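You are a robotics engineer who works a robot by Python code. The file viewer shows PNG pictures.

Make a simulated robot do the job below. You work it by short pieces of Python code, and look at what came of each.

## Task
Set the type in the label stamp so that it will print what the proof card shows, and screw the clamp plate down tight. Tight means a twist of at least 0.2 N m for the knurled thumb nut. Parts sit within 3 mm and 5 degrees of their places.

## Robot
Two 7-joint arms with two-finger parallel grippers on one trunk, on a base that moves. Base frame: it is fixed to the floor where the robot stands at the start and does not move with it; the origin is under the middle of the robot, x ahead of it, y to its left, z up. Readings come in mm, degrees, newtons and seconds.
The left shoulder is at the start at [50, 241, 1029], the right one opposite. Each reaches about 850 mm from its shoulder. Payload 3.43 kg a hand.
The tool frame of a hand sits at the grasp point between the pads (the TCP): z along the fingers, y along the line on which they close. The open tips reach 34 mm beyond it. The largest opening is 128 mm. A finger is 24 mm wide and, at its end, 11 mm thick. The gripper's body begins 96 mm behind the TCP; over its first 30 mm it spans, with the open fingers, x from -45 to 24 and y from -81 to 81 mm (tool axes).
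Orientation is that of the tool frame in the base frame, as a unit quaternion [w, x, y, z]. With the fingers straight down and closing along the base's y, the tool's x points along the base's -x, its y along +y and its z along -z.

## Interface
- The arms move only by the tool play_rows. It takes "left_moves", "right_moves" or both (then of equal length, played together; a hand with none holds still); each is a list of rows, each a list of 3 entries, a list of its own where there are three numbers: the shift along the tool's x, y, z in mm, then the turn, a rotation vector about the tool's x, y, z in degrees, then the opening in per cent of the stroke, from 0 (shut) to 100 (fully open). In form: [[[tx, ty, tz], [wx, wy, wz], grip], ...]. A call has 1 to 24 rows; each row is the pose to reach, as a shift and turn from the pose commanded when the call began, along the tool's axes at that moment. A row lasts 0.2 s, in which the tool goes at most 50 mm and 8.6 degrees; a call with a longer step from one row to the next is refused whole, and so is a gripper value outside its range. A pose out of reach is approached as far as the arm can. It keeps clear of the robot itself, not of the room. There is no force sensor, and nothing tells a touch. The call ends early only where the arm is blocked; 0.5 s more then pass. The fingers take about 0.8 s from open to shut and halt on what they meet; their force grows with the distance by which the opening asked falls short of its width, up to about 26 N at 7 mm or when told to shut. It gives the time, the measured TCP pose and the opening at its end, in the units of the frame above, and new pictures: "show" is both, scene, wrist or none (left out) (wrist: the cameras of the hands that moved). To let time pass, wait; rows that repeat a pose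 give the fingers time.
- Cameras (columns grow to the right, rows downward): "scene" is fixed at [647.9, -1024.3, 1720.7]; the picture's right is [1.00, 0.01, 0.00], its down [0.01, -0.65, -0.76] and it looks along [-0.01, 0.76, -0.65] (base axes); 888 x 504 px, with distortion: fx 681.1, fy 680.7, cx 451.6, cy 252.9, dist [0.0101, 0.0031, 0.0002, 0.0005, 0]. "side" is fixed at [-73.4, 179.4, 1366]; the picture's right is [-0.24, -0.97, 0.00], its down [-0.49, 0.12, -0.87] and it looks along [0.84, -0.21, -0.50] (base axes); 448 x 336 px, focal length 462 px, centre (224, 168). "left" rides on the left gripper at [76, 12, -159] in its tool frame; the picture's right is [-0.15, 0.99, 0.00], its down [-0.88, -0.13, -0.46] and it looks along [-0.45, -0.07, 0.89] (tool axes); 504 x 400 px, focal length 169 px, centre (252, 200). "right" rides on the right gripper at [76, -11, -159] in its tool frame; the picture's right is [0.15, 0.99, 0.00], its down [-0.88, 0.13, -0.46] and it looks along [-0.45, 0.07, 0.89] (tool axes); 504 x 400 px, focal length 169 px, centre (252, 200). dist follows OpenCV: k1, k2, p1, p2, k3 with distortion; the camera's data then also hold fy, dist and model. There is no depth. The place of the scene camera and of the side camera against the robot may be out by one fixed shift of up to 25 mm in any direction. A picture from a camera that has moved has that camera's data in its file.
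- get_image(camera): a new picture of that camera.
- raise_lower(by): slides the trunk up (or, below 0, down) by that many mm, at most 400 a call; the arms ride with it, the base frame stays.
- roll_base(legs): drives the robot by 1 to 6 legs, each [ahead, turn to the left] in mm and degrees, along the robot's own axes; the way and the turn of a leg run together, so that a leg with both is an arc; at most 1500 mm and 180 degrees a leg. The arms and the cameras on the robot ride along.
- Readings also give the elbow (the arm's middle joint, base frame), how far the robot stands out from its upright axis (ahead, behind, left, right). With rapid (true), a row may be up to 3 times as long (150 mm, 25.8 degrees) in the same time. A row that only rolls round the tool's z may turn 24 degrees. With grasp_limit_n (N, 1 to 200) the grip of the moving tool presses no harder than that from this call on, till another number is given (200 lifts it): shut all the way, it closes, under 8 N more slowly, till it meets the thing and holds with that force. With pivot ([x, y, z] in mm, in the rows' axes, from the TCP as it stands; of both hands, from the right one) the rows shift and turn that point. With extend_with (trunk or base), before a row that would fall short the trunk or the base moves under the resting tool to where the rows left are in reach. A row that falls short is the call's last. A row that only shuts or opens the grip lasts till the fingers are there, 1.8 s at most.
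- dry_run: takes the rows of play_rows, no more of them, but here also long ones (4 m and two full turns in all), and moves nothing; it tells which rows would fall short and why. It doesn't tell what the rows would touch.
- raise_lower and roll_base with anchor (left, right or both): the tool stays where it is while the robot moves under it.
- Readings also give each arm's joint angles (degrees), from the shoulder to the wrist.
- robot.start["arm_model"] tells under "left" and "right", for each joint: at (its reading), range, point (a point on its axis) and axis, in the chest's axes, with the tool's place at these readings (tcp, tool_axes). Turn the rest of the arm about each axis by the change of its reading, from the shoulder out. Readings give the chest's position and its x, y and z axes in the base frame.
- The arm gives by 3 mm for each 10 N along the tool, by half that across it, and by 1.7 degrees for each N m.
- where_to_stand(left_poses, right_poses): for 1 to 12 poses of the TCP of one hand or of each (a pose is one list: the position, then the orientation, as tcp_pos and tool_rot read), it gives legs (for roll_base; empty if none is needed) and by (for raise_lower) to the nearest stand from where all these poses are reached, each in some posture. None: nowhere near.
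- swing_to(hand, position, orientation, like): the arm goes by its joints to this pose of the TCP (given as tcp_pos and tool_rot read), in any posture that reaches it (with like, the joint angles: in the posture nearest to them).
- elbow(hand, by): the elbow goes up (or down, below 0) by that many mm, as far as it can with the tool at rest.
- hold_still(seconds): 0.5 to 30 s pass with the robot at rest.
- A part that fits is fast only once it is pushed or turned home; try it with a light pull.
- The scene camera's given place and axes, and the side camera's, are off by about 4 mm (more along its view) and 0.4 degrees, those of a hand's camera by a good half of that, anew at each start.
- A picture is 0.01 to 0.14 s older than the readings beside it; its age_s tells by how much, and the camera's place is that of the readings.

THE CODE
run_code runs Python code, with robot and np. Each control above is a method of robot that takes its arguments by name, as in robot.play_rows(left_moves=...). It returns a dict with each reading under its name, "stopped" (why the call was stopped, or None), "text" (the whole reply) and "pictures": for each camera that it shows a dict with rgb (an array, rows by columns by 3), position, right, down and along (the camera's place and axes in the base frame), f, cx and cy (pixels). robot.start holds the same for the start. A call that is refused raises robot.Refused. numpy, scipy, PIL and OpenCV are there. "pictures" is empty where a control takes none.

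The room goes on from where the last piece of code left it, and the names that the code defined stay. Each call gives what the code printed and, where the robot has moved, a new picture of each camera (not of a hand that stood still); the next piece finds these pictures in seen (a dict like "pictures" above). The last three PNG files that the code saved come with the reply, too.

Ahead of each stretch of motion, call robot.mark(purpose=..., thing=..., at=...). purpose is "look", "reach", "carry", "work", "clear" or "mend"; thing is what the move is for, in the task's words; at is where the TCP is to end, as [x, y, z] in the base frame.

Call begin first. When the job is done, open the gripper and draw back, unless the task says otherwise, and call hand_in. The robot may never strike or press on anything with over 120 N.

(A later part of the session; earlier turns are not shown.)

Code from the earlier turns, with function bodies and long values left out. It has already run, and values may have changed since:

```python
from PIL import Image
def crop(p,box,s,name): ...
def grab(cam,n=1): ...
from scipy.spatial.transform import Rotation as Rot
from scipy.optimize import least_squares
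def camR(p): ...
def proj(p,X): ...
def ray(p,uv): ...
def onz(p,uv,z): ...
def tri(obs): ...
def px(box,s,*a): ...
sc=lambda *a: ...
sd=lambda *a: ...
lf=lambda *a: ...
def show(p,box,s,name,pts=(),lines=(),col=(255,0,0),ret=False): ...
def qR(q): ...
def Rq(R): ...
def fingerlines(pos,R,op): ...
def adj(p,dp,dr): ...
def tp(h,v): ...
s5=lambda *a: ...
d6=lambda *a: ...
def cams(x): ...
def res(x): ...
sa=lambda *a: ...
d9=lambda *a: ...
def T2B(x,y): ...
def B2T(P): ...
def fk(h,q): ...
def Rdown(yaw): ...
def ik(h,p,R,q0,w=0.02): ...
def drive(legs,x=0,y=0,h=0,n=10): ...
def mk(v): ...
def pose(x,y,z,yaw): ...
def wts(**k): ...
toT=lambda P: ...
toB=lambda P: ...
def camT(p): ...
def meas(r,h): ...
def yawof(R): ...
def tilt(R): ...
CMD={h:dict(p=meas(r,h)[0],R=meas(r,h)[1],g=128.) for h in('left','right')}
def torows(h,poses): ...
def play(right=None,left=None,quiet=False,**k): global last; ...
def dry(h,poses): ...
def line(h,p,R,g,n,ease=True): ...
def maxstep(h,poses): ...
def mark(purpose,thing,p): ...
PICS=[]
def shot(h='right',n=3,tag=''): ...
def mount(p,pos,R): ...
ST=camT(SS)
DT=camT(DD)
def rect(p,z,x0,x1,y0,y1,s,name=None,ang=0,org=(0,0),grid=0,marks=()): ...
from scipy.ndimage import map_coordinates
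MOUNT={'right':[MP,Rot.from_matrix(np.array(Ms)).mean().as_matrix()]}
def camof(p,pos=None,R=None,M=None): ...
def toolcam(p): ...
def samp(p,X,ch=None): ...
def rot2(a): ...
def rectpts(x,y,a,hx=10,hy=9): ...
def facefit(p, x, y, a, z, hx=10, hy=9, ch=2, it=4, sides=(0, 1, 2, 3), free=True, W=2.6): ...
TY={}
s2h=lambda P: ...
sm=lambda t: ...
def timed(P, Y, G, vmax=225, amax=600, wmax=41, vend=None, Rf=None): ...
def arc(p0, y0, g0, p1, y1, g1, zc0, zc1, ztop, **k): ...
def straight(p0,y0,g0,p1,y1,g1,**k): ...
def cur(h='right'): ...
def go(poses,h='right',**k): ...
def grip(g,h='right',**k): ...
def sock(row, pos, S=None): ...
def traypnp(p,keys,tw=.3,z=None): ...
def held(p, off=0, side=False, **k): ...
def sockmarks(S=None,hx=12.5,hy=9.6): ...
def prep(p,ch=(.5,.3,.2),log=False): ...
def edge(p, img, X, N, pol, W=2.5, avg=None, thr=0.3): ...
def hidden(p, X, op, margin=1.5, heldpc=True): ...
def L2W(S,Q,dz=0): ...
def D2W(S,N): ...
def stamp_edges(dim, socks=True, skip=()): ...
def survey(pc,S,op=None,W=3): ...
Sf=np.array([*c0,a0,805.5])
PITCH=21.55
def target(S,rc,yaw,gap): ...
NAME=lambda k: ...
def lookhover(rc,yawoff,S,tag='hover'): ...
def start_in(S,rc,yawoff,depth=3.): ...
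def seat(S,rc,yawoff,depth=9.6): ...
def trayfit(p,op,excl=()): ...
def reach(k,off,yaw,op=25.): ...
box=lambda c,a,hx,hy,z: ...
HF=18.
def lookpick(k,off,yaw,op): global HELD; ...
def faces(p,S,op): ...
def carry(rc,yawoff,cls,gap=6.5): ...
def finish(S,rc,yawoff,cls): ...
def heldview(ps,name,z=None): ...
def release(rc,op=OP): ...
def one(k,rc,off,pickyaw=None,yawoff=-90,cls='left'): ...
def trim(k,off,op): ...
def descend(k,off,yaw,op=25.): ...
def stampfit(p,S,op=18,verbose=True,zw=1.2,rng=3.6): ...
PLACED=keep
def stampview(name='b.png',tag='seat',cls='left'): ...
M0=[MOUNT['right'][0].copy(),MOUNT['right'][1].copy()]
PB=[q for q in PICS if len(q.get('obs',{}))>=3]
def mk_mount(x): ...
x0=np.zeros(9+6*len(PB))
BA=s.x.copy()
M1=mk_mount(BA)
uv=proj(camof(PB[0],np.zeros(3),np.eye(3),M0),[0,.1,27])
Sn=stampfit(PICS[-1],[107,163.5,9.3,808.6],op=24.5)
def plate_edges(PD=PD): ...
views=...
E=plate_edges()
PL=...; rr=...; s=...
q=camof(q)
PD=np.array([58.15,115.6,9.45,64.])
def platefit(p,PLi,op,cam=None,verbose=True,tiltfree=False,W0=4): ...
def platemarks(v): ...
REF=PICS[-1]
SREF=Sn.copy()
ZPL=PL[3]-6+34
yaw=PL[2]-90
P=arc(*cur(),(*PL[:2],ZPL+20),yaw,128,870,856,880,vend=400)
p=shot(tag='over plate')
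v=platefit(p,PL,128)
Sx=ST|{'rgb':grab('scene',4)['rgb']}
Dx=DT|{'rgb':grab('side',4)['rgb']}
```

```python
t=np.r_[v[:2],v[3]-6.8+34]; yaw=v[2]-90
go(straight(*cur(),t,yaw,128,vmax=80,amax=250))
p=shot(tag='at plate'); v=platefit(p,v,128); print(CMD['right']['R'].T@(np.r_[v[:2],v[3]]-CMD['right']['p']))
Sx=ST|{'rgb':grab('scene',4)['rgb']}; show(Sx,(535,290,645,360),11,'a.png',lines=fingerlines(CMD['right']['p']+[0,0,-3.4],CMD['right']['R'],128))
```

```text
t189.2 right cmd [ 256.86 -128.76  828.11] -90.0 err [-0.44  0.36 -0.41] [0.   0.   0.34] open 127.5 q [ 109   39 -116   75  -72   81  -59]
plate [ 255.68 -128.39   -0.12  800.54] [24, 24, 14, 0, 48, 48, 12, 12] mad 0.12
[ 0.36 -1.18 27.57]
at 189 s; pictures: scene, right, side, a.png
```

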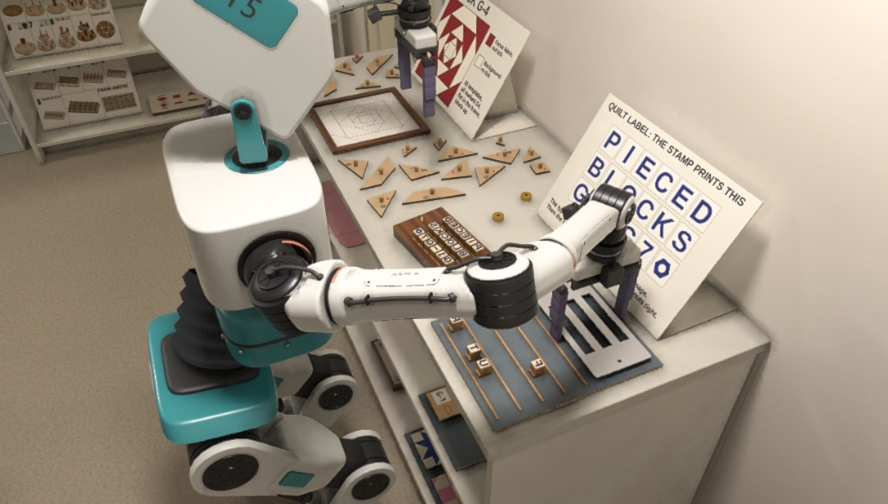

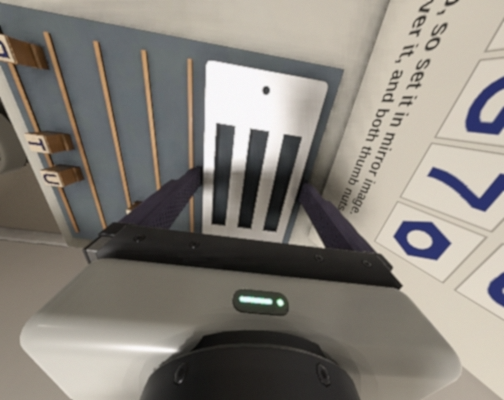

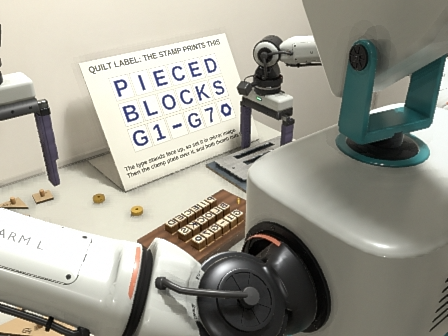

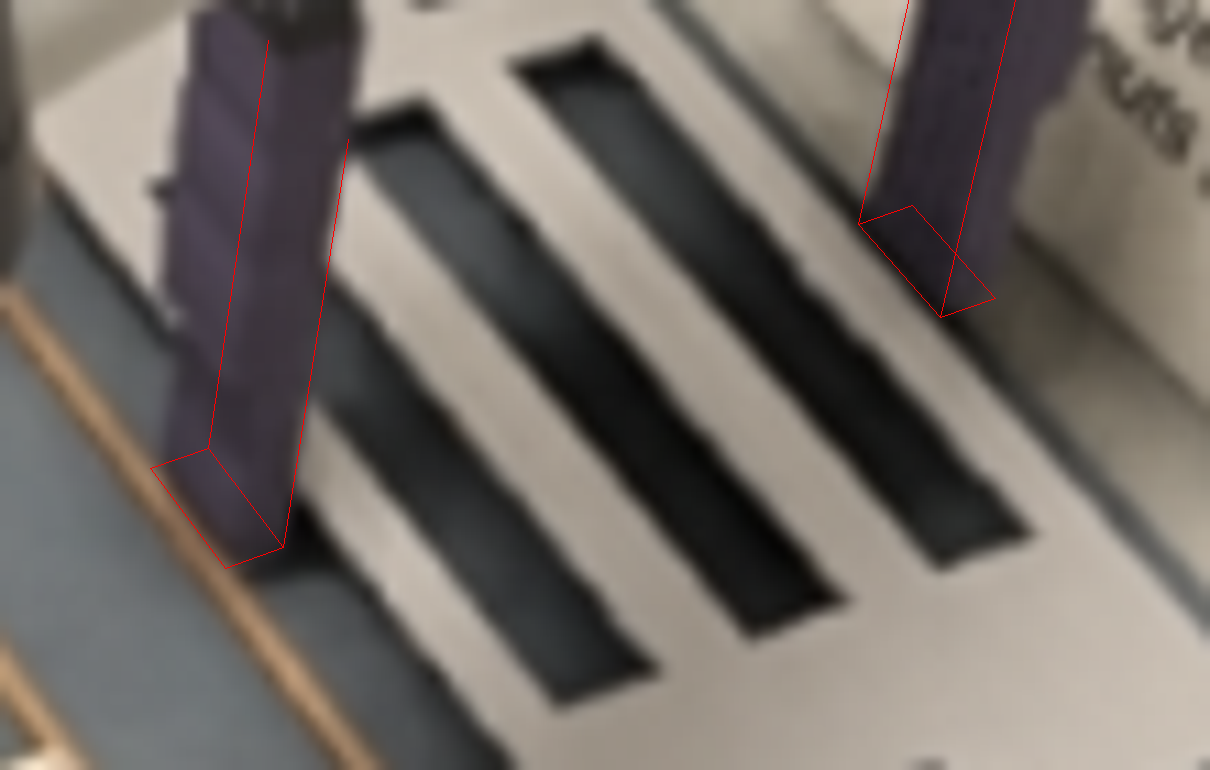

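```python
r=grip(104); w=r['right_opening']; assert 112<w<118,w
p=shot(tag='plate gripped'); v=platefit(p,v,w)
def inhand(v): 
    c=CMD['right']; return np.r_[c['R'].T@(np.r_[v[:2],v[3]]-c['p']),v[2]-90-cur()[1]]
PH=inhand(v); print(PH)
def ptarget(S,ztop):
    yaw=S[2]-90-PH[3]; return np.r_[S[:2],ztop]-Rdown(yaw)@PH[:3],yaw
Sg=np.array([106.2,164.6,9.6,808.3])
t,yaw=ptarget(Sg,Sg[3]+HF+13)
mark('carry','clamp plate',ptarget(Sg,Sg[3]+6)[0])
P=arc(*cur(),t,yaw,104,858,874,880,vmax=180,amax=350,vend=250); print(len(P),maxstep('right',P),dry('right',P))
go(P); p=shot(n=4,tag='hover plate')
c=CMD['right']; v=platefit(p,np.r_[(c['p']+c['R']@PH[:3])[:2],yaw+90+PH[3],c['p'][2]-PH[2]],w); print(inhand(v))
rect(camof(p),Sg[3]+HF,-85,85,-130,130,5,'a.png',ang=Sg[2],org=Sg[:2],marks=sockmarks(Sg,9.5,9))
Sx=ST|{'rgb':grab('scene',4)['rgb']}; Dx=DT|{'rgb':grab('side',4)['rgb']}
show(Dx,(125,165,255,260),9,'b.png'); show(Sx,(400,215,520,305),9,'c.png')
```

```text
t190.0 right cmd [ 256.86 -128.76  828.11] -90.0 err [-0.57  0.31 -0.31] [ 0.1   0.06 -0.32] open 114.5 q [ 109   39 -116   75  -72   81  -59]
plate [ 256.64 -128.4     0.33  800.39] [20, 20, 14, 0, 48, 48, 12, 12] mad 0.11
[ 0.35 -0.22 27.71  0.37]
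13 (np.float64(35.975959519770626), np.float64(1.012389879903126)) every row is in reach
t193.1 right cmd [106.47 164.29 867.01] -80.8 err [ 0.01  0.32 -0.51] [ 0.09  0.07 -0.19] open 114.5 q [ 116   10 -106   95  -64   77  -21]
plate [106.24 164.51   9.6  838.52] [11, 19, 14, 0, 48, 48, 12, 12] mad 0.16
[ 0.25 -0.19 28.49  0.37]
at 193 s; pictures: scene, right, side, a.png, b.png, c.png
```

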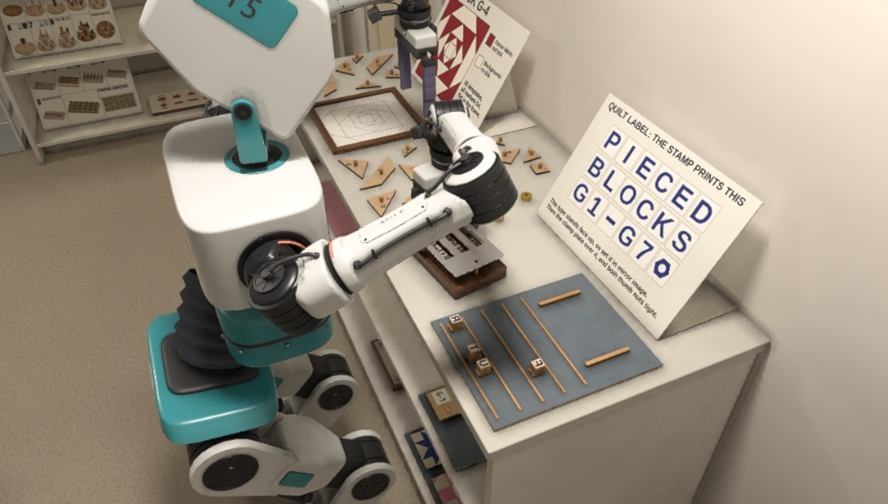

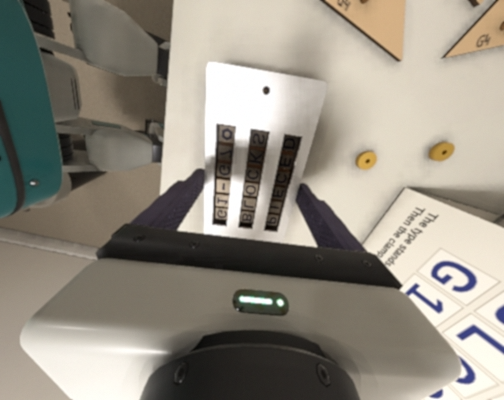

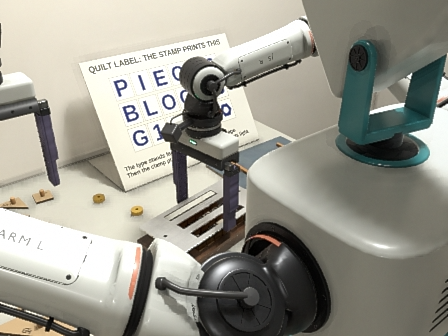

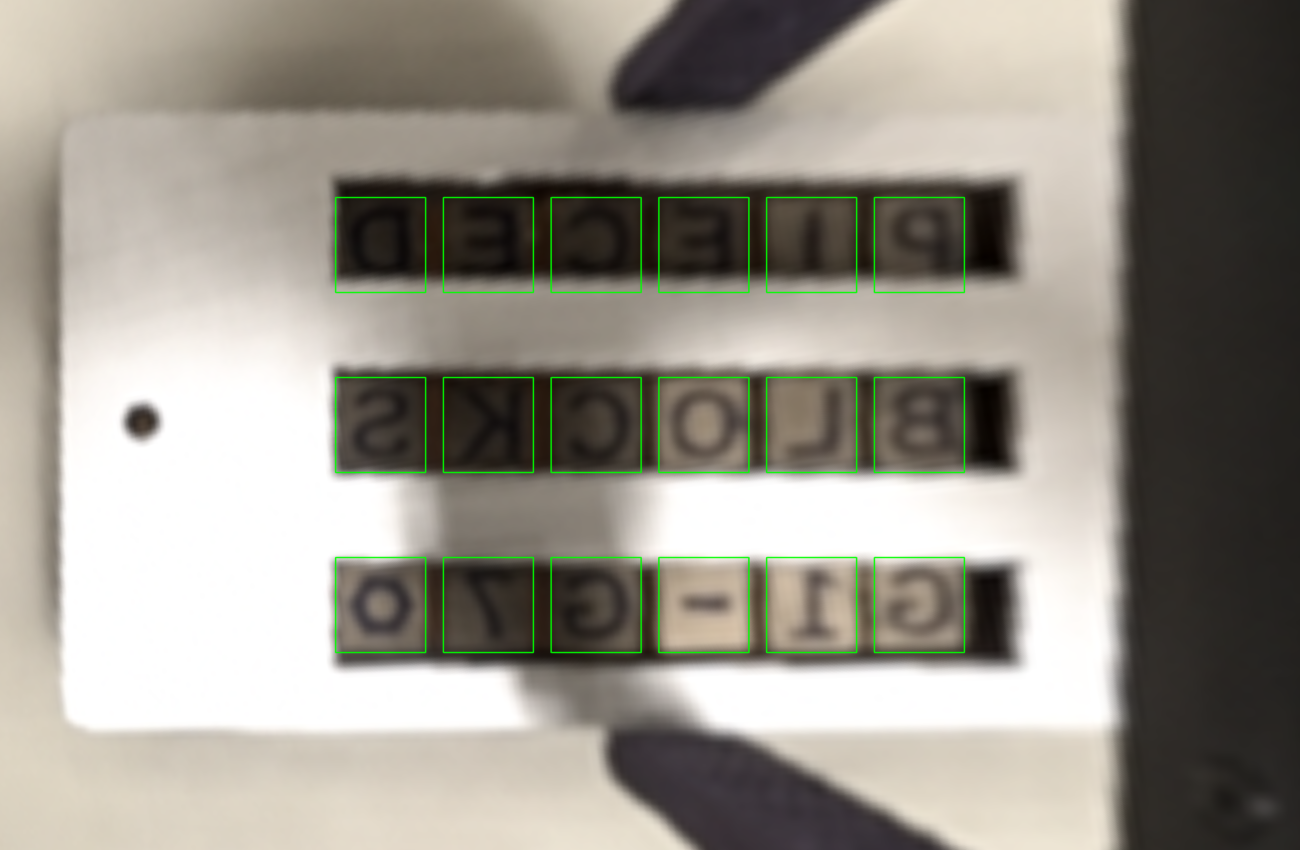

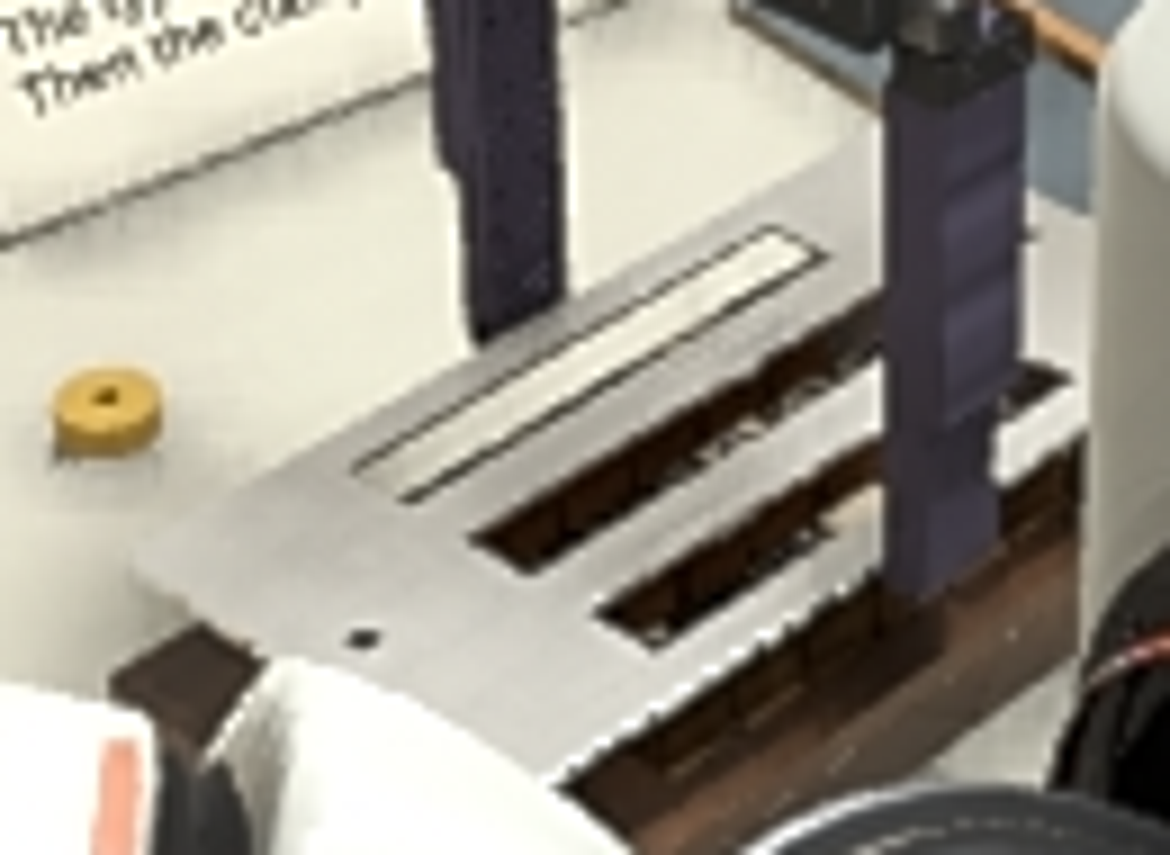

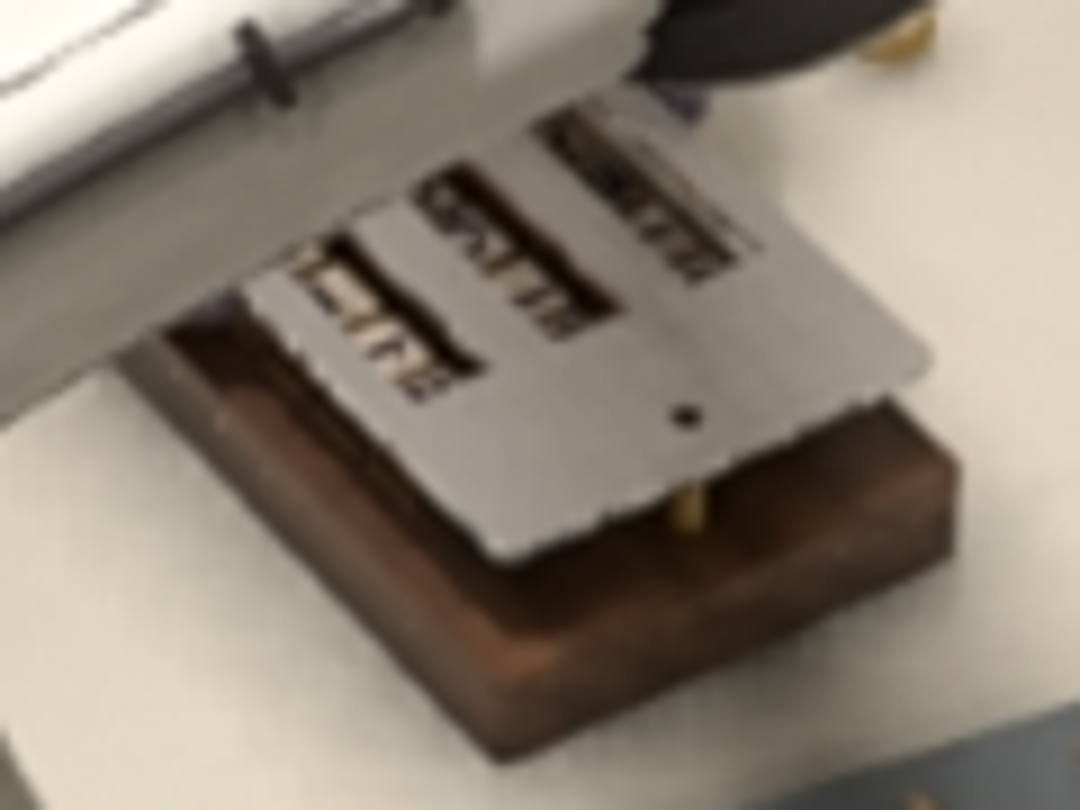

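```python
from scipy.ndimage import gaussian_filter
def patch(pc,img,S,rc,d=(0,0),h=7.):
    g=np.arange(-h,h+.01,.5); X,Y=np.meshgrid(g,g,indexing='ij'); c=np.array([36*(2-rc[0]),PITCH*(rc[1]-3.5)])+d
    uv=proj(pc,L2W(S,np.c_[X.ravel(),Y.ravel()]+c,HF))-.5
    I=map_coordinates(img,[uv[:,1],uv[:,0]],order=3,prefilter=False,mode='nearest'); A=np.c_[np.ones(X.size),X.ravel(),Y.ravel()]
    I=I-A@np.linalg.lstsq(A,I,rcond=None)[0]; return I/np.linalg.norm(I)
pr_=camof(REF); ir_=prep(pr_,log=True); TPL={rc:patch(pr_,ir_,SREF,rc,h=6.) for rc in PLACED}
from scipy.optimize import minimize
def glyphfit(p,S,zw=1.,verbose=True):
    pc=camof(p); img=prep(pc,log=True); S=np.array(S,float); obs={}
    for rc in PLACED:
        if PLACED[rc] in('I','-'): continue
        f=lambda d:-patch(pc,img,S,rc,d,6.)@TPL[rc]
        d0=min(((a,b) for a in(-1.5,0,1.5) for b in(-1.5,0,1.5)),key=f); m=minimize(f,np.array(d0)+.01,method='Nelder-Mead',options=dict(xatol=.02,fatol=1e-4,initial_simplex=np.array(d0)+np.array([[0,0],[.5,0],[0,.5]])))
        if -m.fun>.75: obs[rc]=proj(pc,L2W(S,np.array([36*(2-rc[0]),PITCH*(rc[1]-3.5)])+m.x,HF))[0]
    def rr(v): return np.concatenate([(onz(pc,uv,v[3]+HF)[:2]-sock(*rc,v))/.2 for rc,uv in obs.items()]+[[(v[3]-S[3])/zw]])
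    s=least_squares(rr,S,loss='soft_l1')
    if verbose: print('glyphs',s.x,len(obs),'mad %.2f'%(np.median(np.abs(s.fun))*.2))
    return s.x
for q in PICS:
    if q['tag'] in('hover G1','seat 1'): print(stampfit(q,SREF,verbose=False)); glyphfit(q,SREF)
Sg=glyphfit(p,Sg); PH=np.array([.3,-.2,27.8,.37])
def perr(S):
    t,yaw=ptarget(S,S[3]+HF); print('to go',t-CMD['right']['p'],'yaw %.2f'%(yaw-cur()[1])); 
perr(Sg)
```

```text
[106.65 164.87   9.44 807.53]
glyphs [106.74 164.83   9.55 807.54] 14 mad 0.04
[107.74 164.75   9.47 808.47]
glyphs [107.76 164.78   9.49 808.52] 15 mad 0.03
glyphs [106.54 164.67   9.82 808.81] 16 mad 0.09
to go [  0.32   0.12 -12.4 ] yaw 0.21
at 193 s; pictures: none, as the robot has not moved
```

```python
t,yaw=ptarget(Sg,Sg[3]+HF+4.8); c=CMD['right']
go([((c['p']+t)/2,Rdown(yaw),104),(t,Rdown(yaw),104)])
p=shot(n=4,tag='plate2'); Sg=glyphfit(p,Sg); perr(Sg)
c=CMD['right']; v=platefit(p,np.r_[(c['p']+c['R']@PH[:3])[:2],yaw+90+PH[3],c['p'][2]-PH[2]],w,W0=2.2); print(inhand(v))
rect(camof(p),Sg[3]+HF,-70,70,-130,130,5,'a.png',ang=Sg[2],org=Sg[:2]);
```

```text
t193.7 right cmd [106.79 164.4  859.41] -80.6 err [ 1.17  0.3  -0.41] [0.27 0.21 0.  ] open 114.5 q [ 116   10 -107   96  -65   77  -21]
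glyphs [106.45 164.75   9.6  808.38] 16 mad 0.05
to go [-0.09  0.08 -5.23] yaw -0.22
plate [106.58 164.59   9.83 830.96] [11, 19, 14, 0, 48, 48, 12, 12] mad 0.17
[ 0.22 -0.18 28.45  0.38]
at 194 s; pictures: scene, right, side, a.png
```

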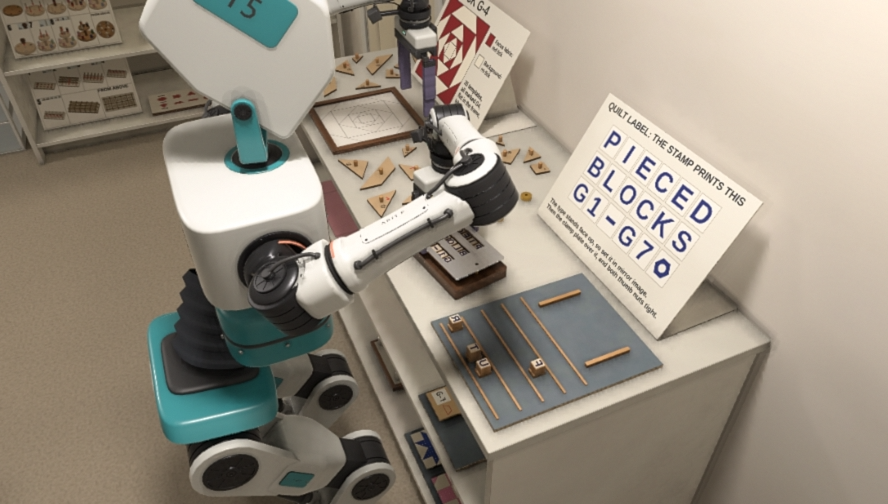

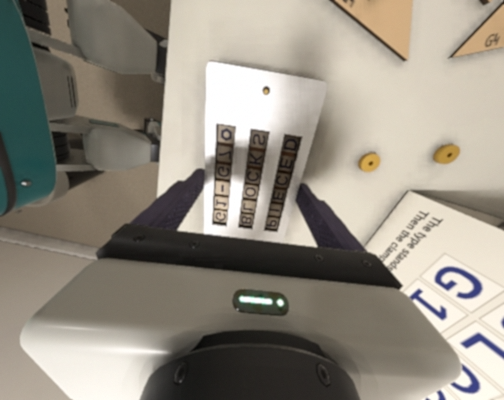

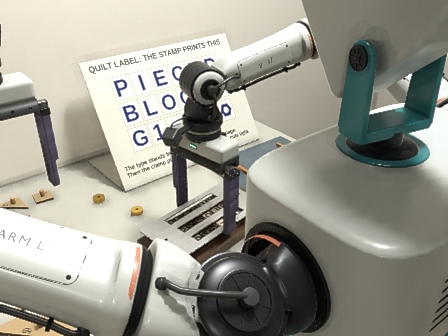

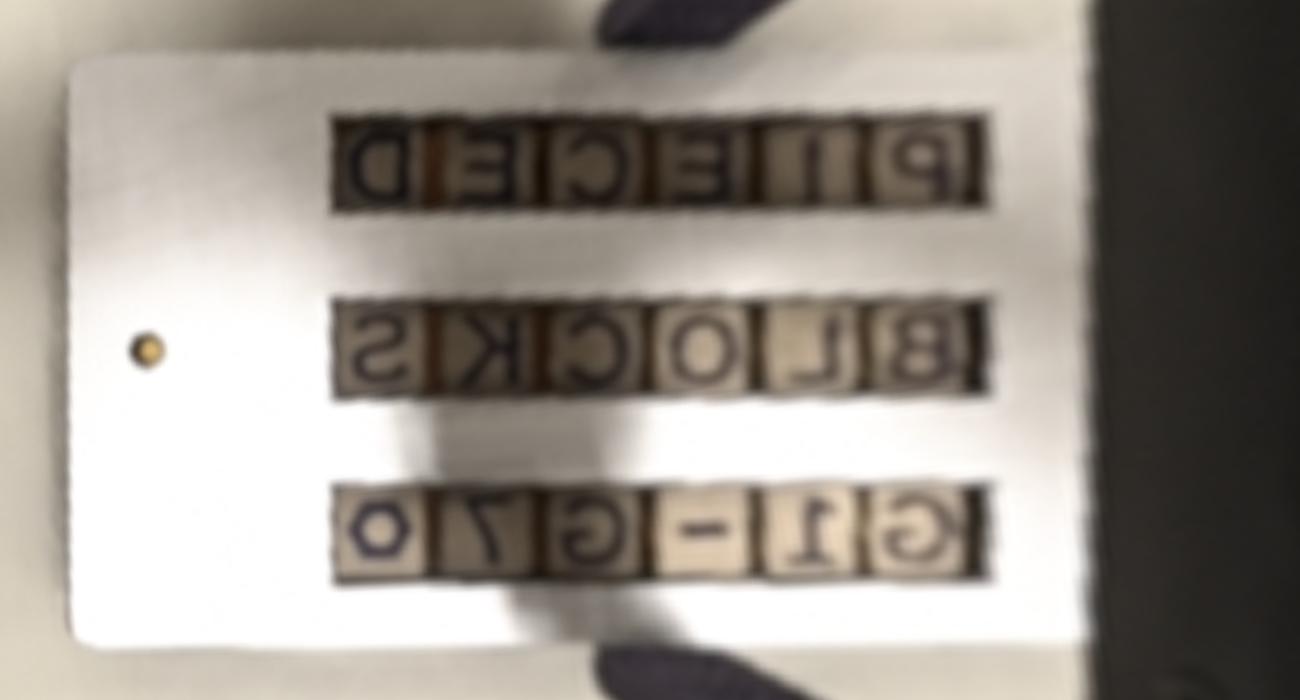

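```python
def pstep(dz,gain=.5,n=2):
    global Sg,p
    t,yaw=ptarget(Sg,0); c=CMD['right']; y0=cur()[1]; q=c['p']+np.r_[(t-c['p'])[:2]*gain,-dz]; R=Rdown(y0+(yaw-y0)*gain)
    go([(c['p']+(q-c['p'])*(i+1)/n,R,104) for i in range(n)])
    p=shot(n=4,tag='plate step'); Sg=glyphfit(p,Sg); perr(Sg); c=CMD['right']
    v=platefit(p,np.r_[(c['p']+c['R']@PH[:3])[:2],cur()[1]+90+PH[3],c['p'][2]-PH[2]],w,W0=2.2); print('in hand',inhand(v),'top over stamp %.1f'%(v[3]-Sg[3]))
    rect(camof(p),Sg[3]+HF,-70,70,-130,130,5,'a.png',ang=Sg[2],org=Sg[:2])
pstep(6)
```

```text
t194.6 right cmd [106.75 164.45 853.41] -80.7 err [ 0.28  0.14 -0.91] [0.27 0.21 0.11] open 114.5 q [ 115   10 -107   96  -66   76  -21]
glyphs [105.69 164.74   9.52 808.82] 16 mad 0.06
to go [-0.81  0.03  1.21] yaw -0.18
plate [106.65 164.98   9.78 824.2 ] [11, 20, 14, 0, 48, 42, 12, 0] mad 0.31
in hand [ 0.55 -0.01 29.21  0.44] top over stamp 15.4
at 195 s; pictures: scene, right, side, a.png
```

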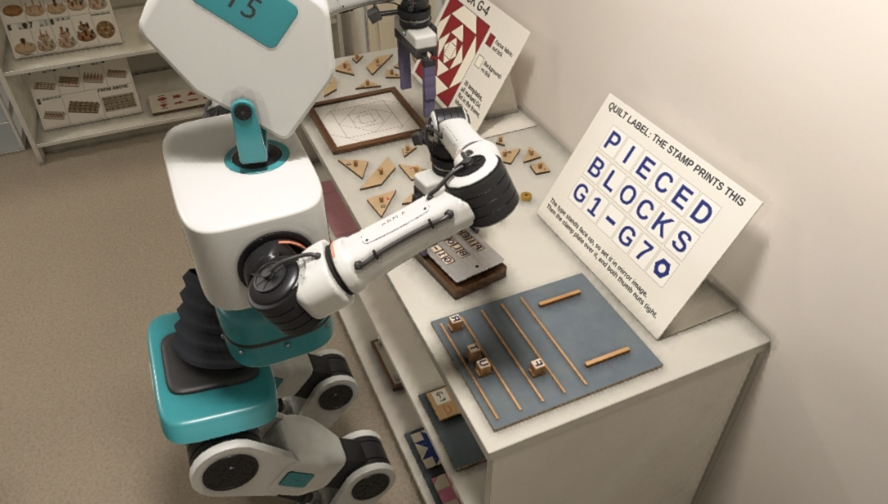

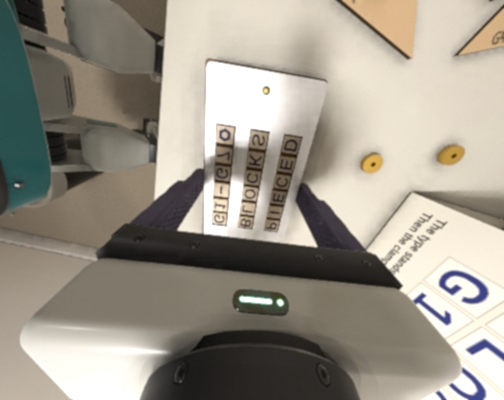

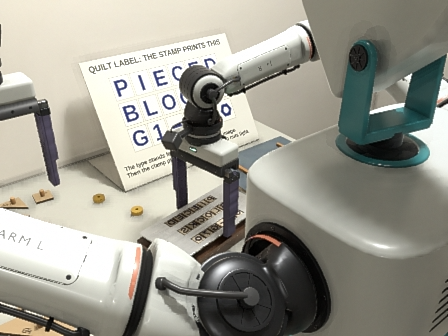

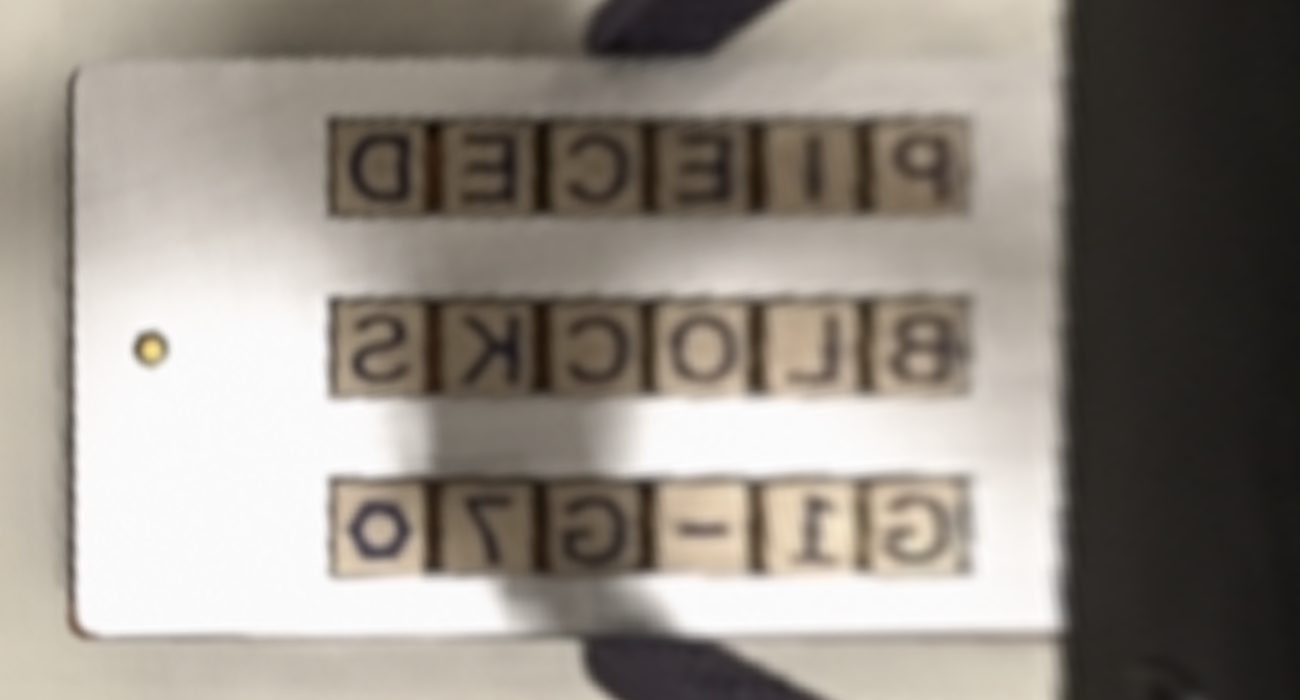

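```python
pstep(5.5,.6)
Sx=ST|{'rgb':grab('scene',4)['rgb']}; show(Sx,(400,215,520,305),9,'c.png')
```

```text
t195.4 right cmd [106.26 164.46 847.91] -80.8 err [ 1.67 -0.07 -1.31] [0.27 0.21 0.22] open 114.5 q [ 114   10 -108   96  -66   75  -20]
glyphs [105.56 164.52   9.41 809.13] 16 mad 0.07
to go [-0.45 -0.21  7.02] yaw -0.18
plate [105.79 164.96   9.56 818.51] [17, 20, 14, 0, 38, 45, 12, 0] mad 0.31
in hand [ 0.56 -0.39 29.4   0.33] top over stamp 9.4
at 195 s; pictures: scene, right, side, a.png, c.png
```

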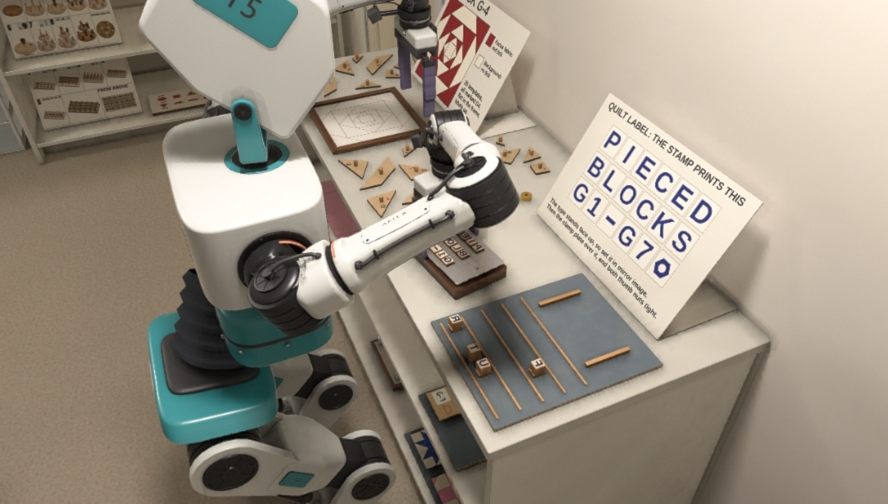

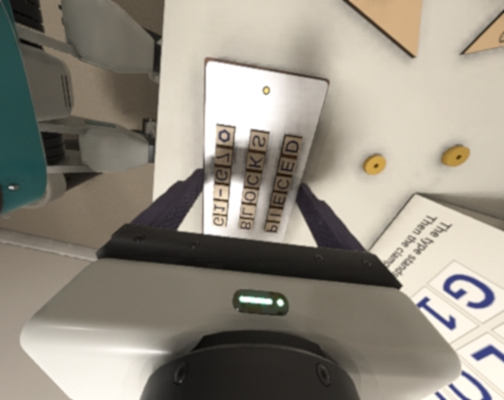

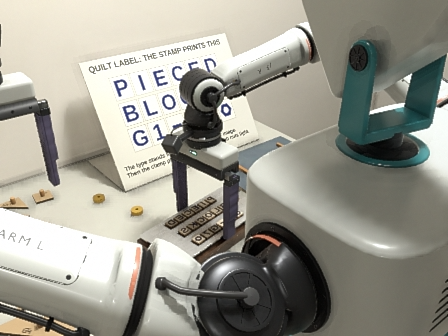

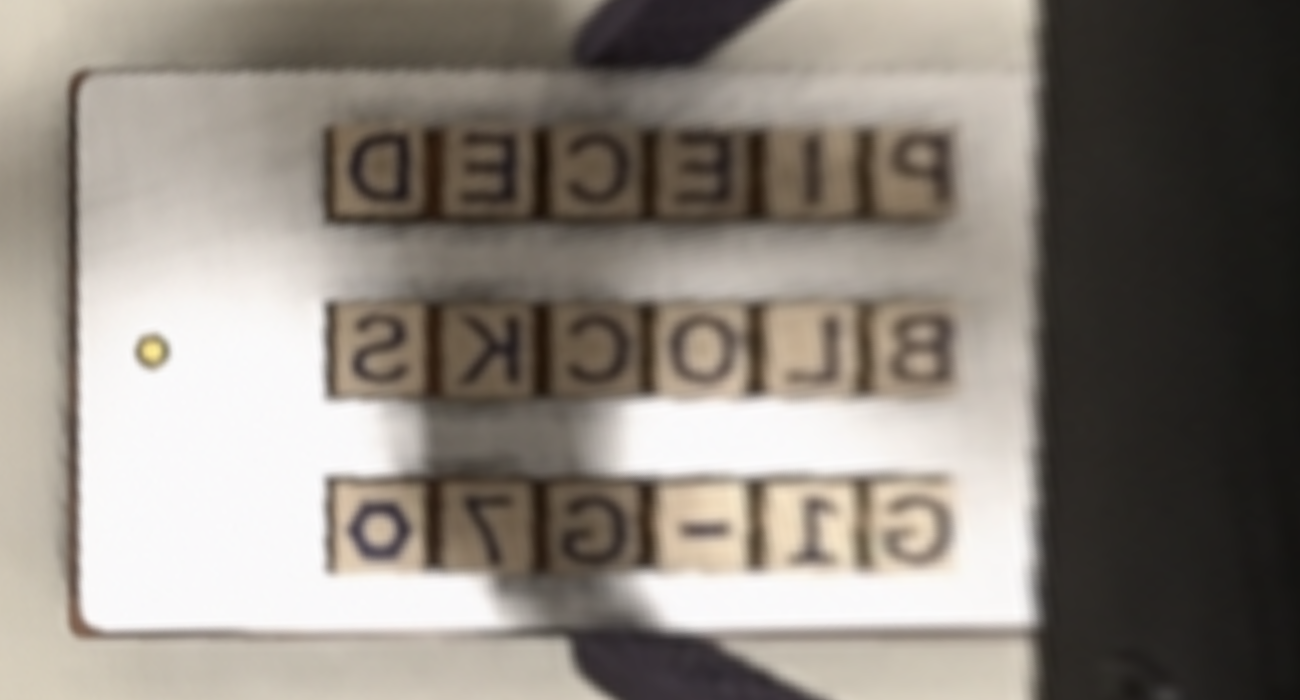

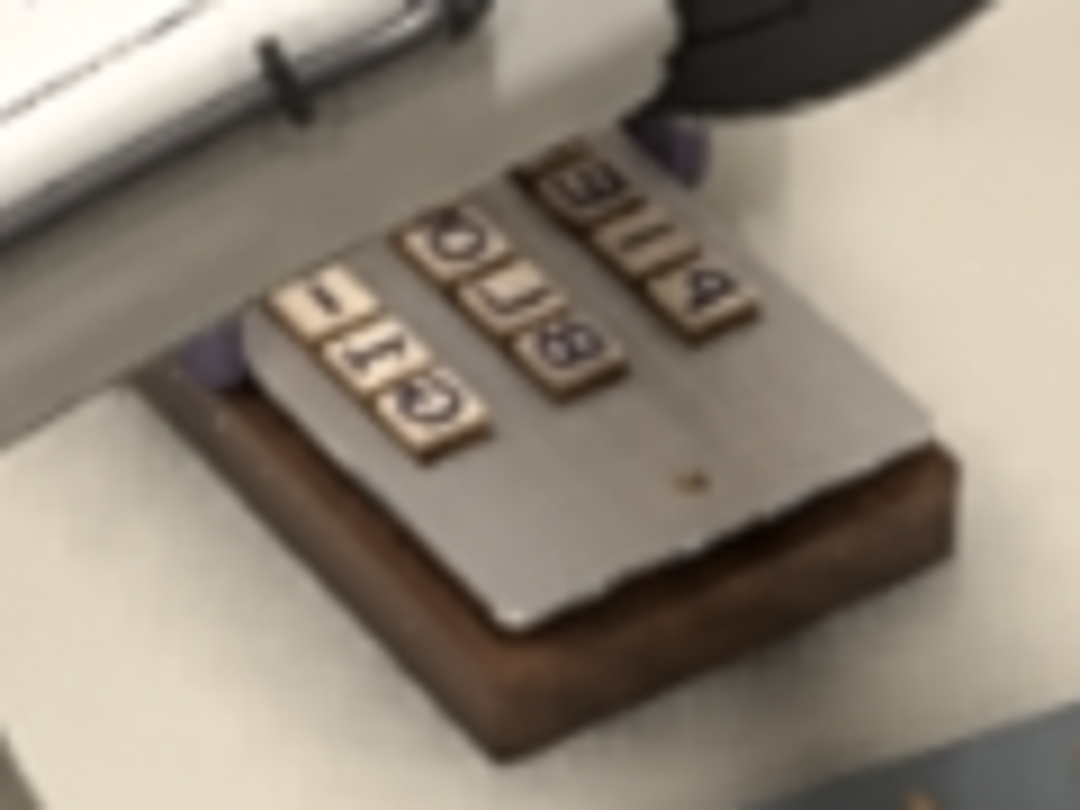

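```python
pstep(5.0,.5)
mark('clear','clamp plate',CMD['right']['p']); grip(126)
p=shot(n=4,tag='plate rel'); Sg=glyphfit(p,Sg)
rect(camof(p),Sg[3]+3,-70,70,-130,130,5,'a.png',ang=Sg[2],org=Sg[:2])
Sx=ST|{'rgb':grab('scene',4)['rgb']}; show(Sx,(400,215,520,305),9,'c.png')
Dx=DT|{'rgb':grab('side',4)['rgb']}; show(Dx,(125,165,255,260),9,'b.png')
```

```text
t196.2 right cmd [106.03 164.36 842.91] -80.9 err [ 0.57  0.75 -0.81] [ 0.18  0.14 -0.1 ] open 114.5 q [ 114   10 -108   96  -67   75  -20]
glyphs [106.02 163.92   9.84 808.87] 16 mad 0.09
to go [ 0.23 -0.7  11.76] yaw 0.34
plate [105.65 164.7    9.51 814.36] [20, 20, 14, 0, 24, 40, 12, 1] mad 0.27
in hand [ 0.4  -0.33 28.55  0.37] top over stamp 5.5
t197.2 right cmd [106.03 164.36 842.91] -80.9 err [ 0.48  0.79 -0.81] [ 0.18  0.14 -0.1 ] open 125.5 q [ 114   10 -108   96  -67   75  -20]
glyphs [106.05 163.83   9.79 808.85] 16 mad 0.09
at 197 s; pictures: scene, right, side, a.png, c.png, b.png
```

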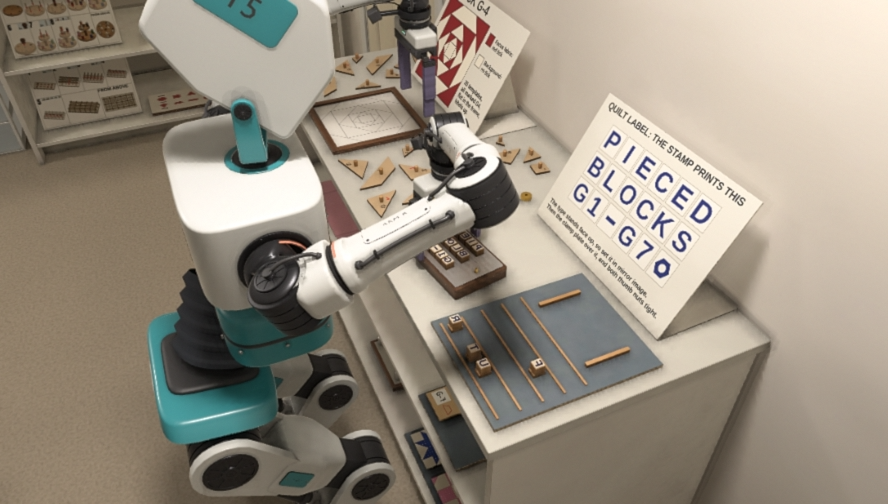

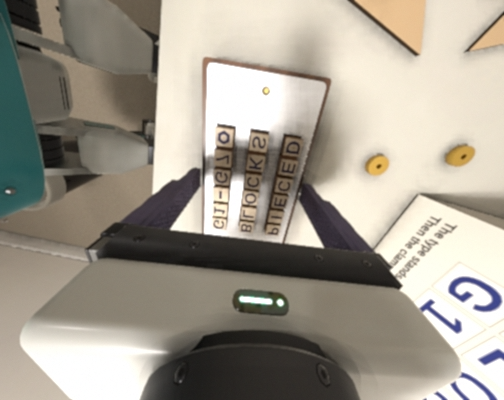

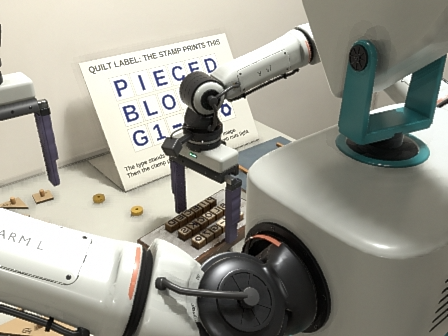

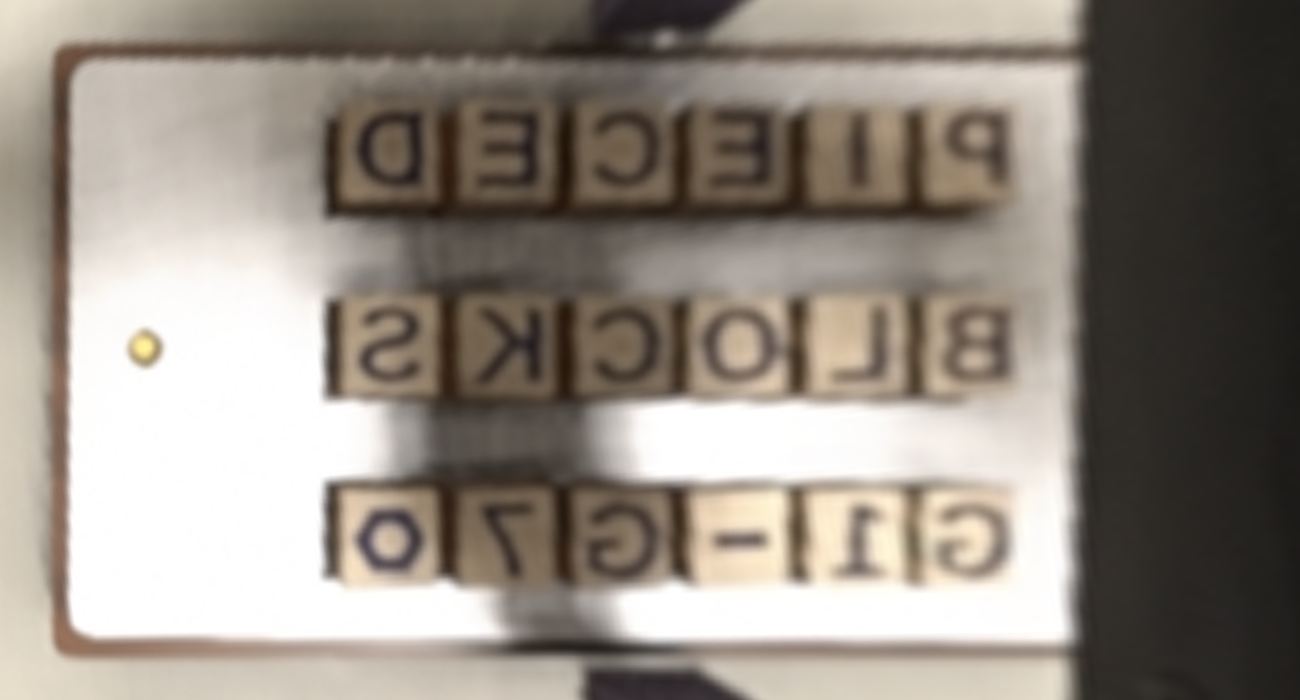

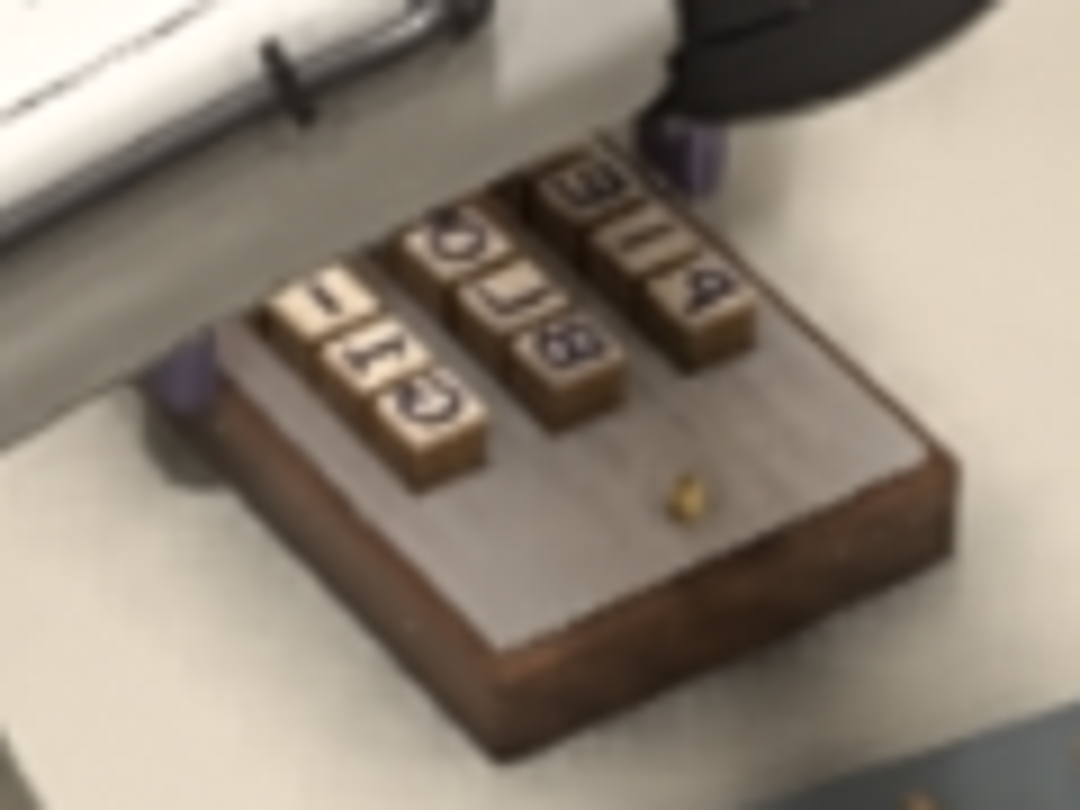

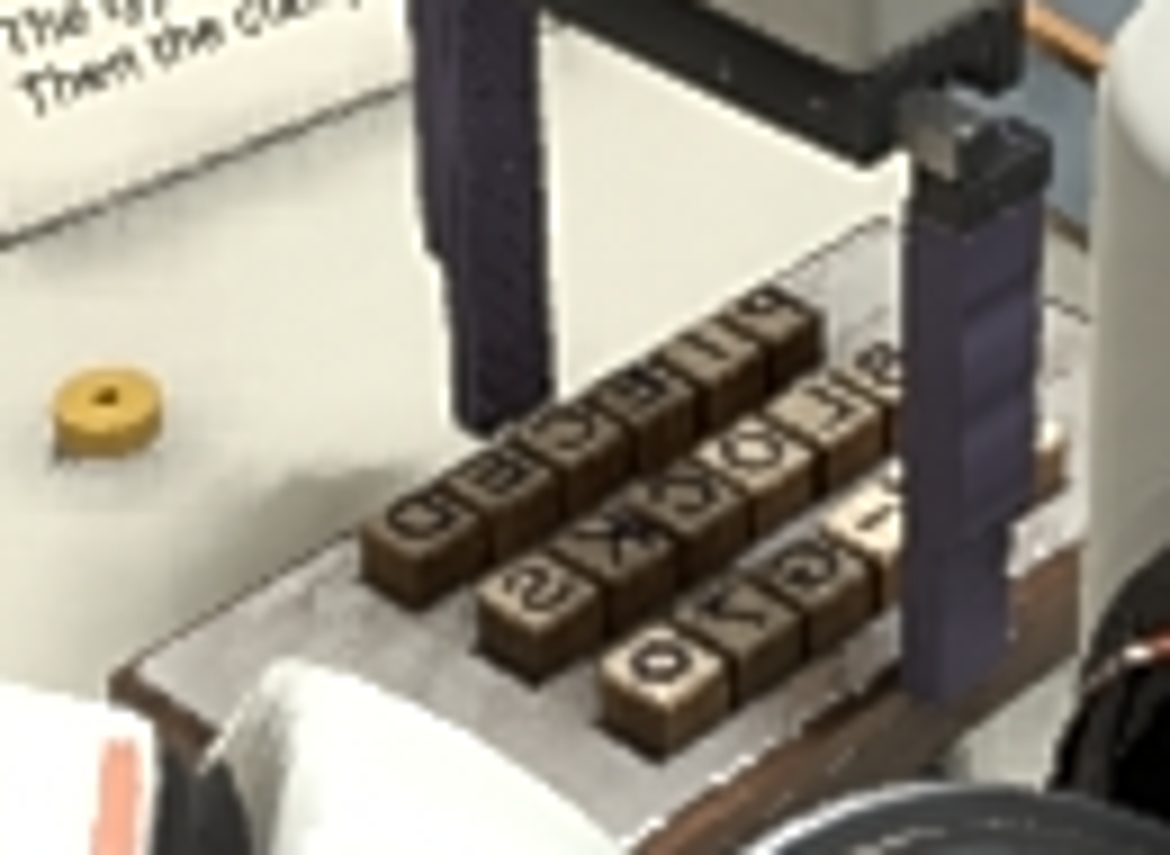

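```python
def posed(q,S,Sw):
    # camera of picture q, moved so that the stamp seen at S lies at Sw
    c=camof(q); Rz=Rot.from_euler('z',Sw[2]-S[2],degrees=True).as_matrix(); o=dict(c)
    o['position']=np.array([Sw[0],Sw[1],Sw[3]])+Rz@(c['position']-np.array([S[0],S[1],S[3]]))
    for k in('right','down','along'): o[k]=Rz@c[k]
    return o
SW=np.array([106.2,164.4,9.55,808.5])
keep=dict(PLACED); order=list(keep.values()); V=[]
for q in PICS:
    w_=q['tag'].split()
    if q['tag'] in('hover C2','in2 C2','hover G2','seat G2','seat D','seat E2','seat P','seat G1','seat I','hover L','seat hex'):
        PLACED=dict(list(keep.items())[:order.index(w_[1])]); S_=stampfit(q,SW,verbose=False,rng=4); V.append((q['tag'],posed(q,S_,SW)))
PLACED=keep
ims=[]
for N_ in((257,233),(350,275)):
    row=[]
    for tag,c in V:
        uv=proj(c,[*N_,794]); 
        if 12<uv[0]<492 and 12<uv[1]<225:
            u,v_=int(uv[0]),int(uv[1]); row.append(np.array(Image.fromarray(c['rgb']).crop((u-20,v_-20,u+20,v_+20)).resize((280,280),Image.BICUBIC)))
    ims+=row; print(len(row))
ims=ims[:15]+[ims[0]*0]*(15-len(ims[:15]))
Image.fromarray(np.vstack([np.hstack(ims[i:i+5]) for i in(0,5,10)])).save('a.png')
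show(Dx,(85,185,155,225),16,'b.png')
def hole(c,X):
    uv=proj(c,X); g=c['rgb'][...,0].astype(float); u,v_=int(uv[0]),int(uv[1]); sub=gaussian_filter(g[v_-4:v_+5,u-4:u+5],.7); j,i=np.unravel_index(sub.argmin(),sub.shape); u+=i-4; v_+=j-4
    sub=g[v_-3:v_+4,u-3:u+4]; wt=np.clip((sub.min()+np.percentile(sub,80))/2-sub,0,None); yy,xx=np.mgrid[-3:4,-3:4]
    return np.array([u+.5+(wt*xx).sum()/wt.sum(),v_+.5+(wt*yy).sum()/wt.sum()])
NUT=[]
for N_ in((257,233),(350,275)):
    o=[(c,hole(c,[*N_,794])) for tag,c in V if 12<proj(c,[*N_,794])[0]<492 and 12<proj(c,[*N_,794])[1]<225]
    X,e=tri(o); o=[a for a,b in zip(o,e) if b<2.5]; X,e=tri(o); print(X,e); NUT.append(X)
```

```text
8
5
[256.55 231.94 793.82] [0.5, 0.5, 0.7, 0.2, 0.7, 1.1, 0.6, 0.2]
[348.34 273.82 795.3 ] [1.4, 0.3, 0.8, 1.2, 1.4]
at 197 s; pictures: a.png, b.png
```

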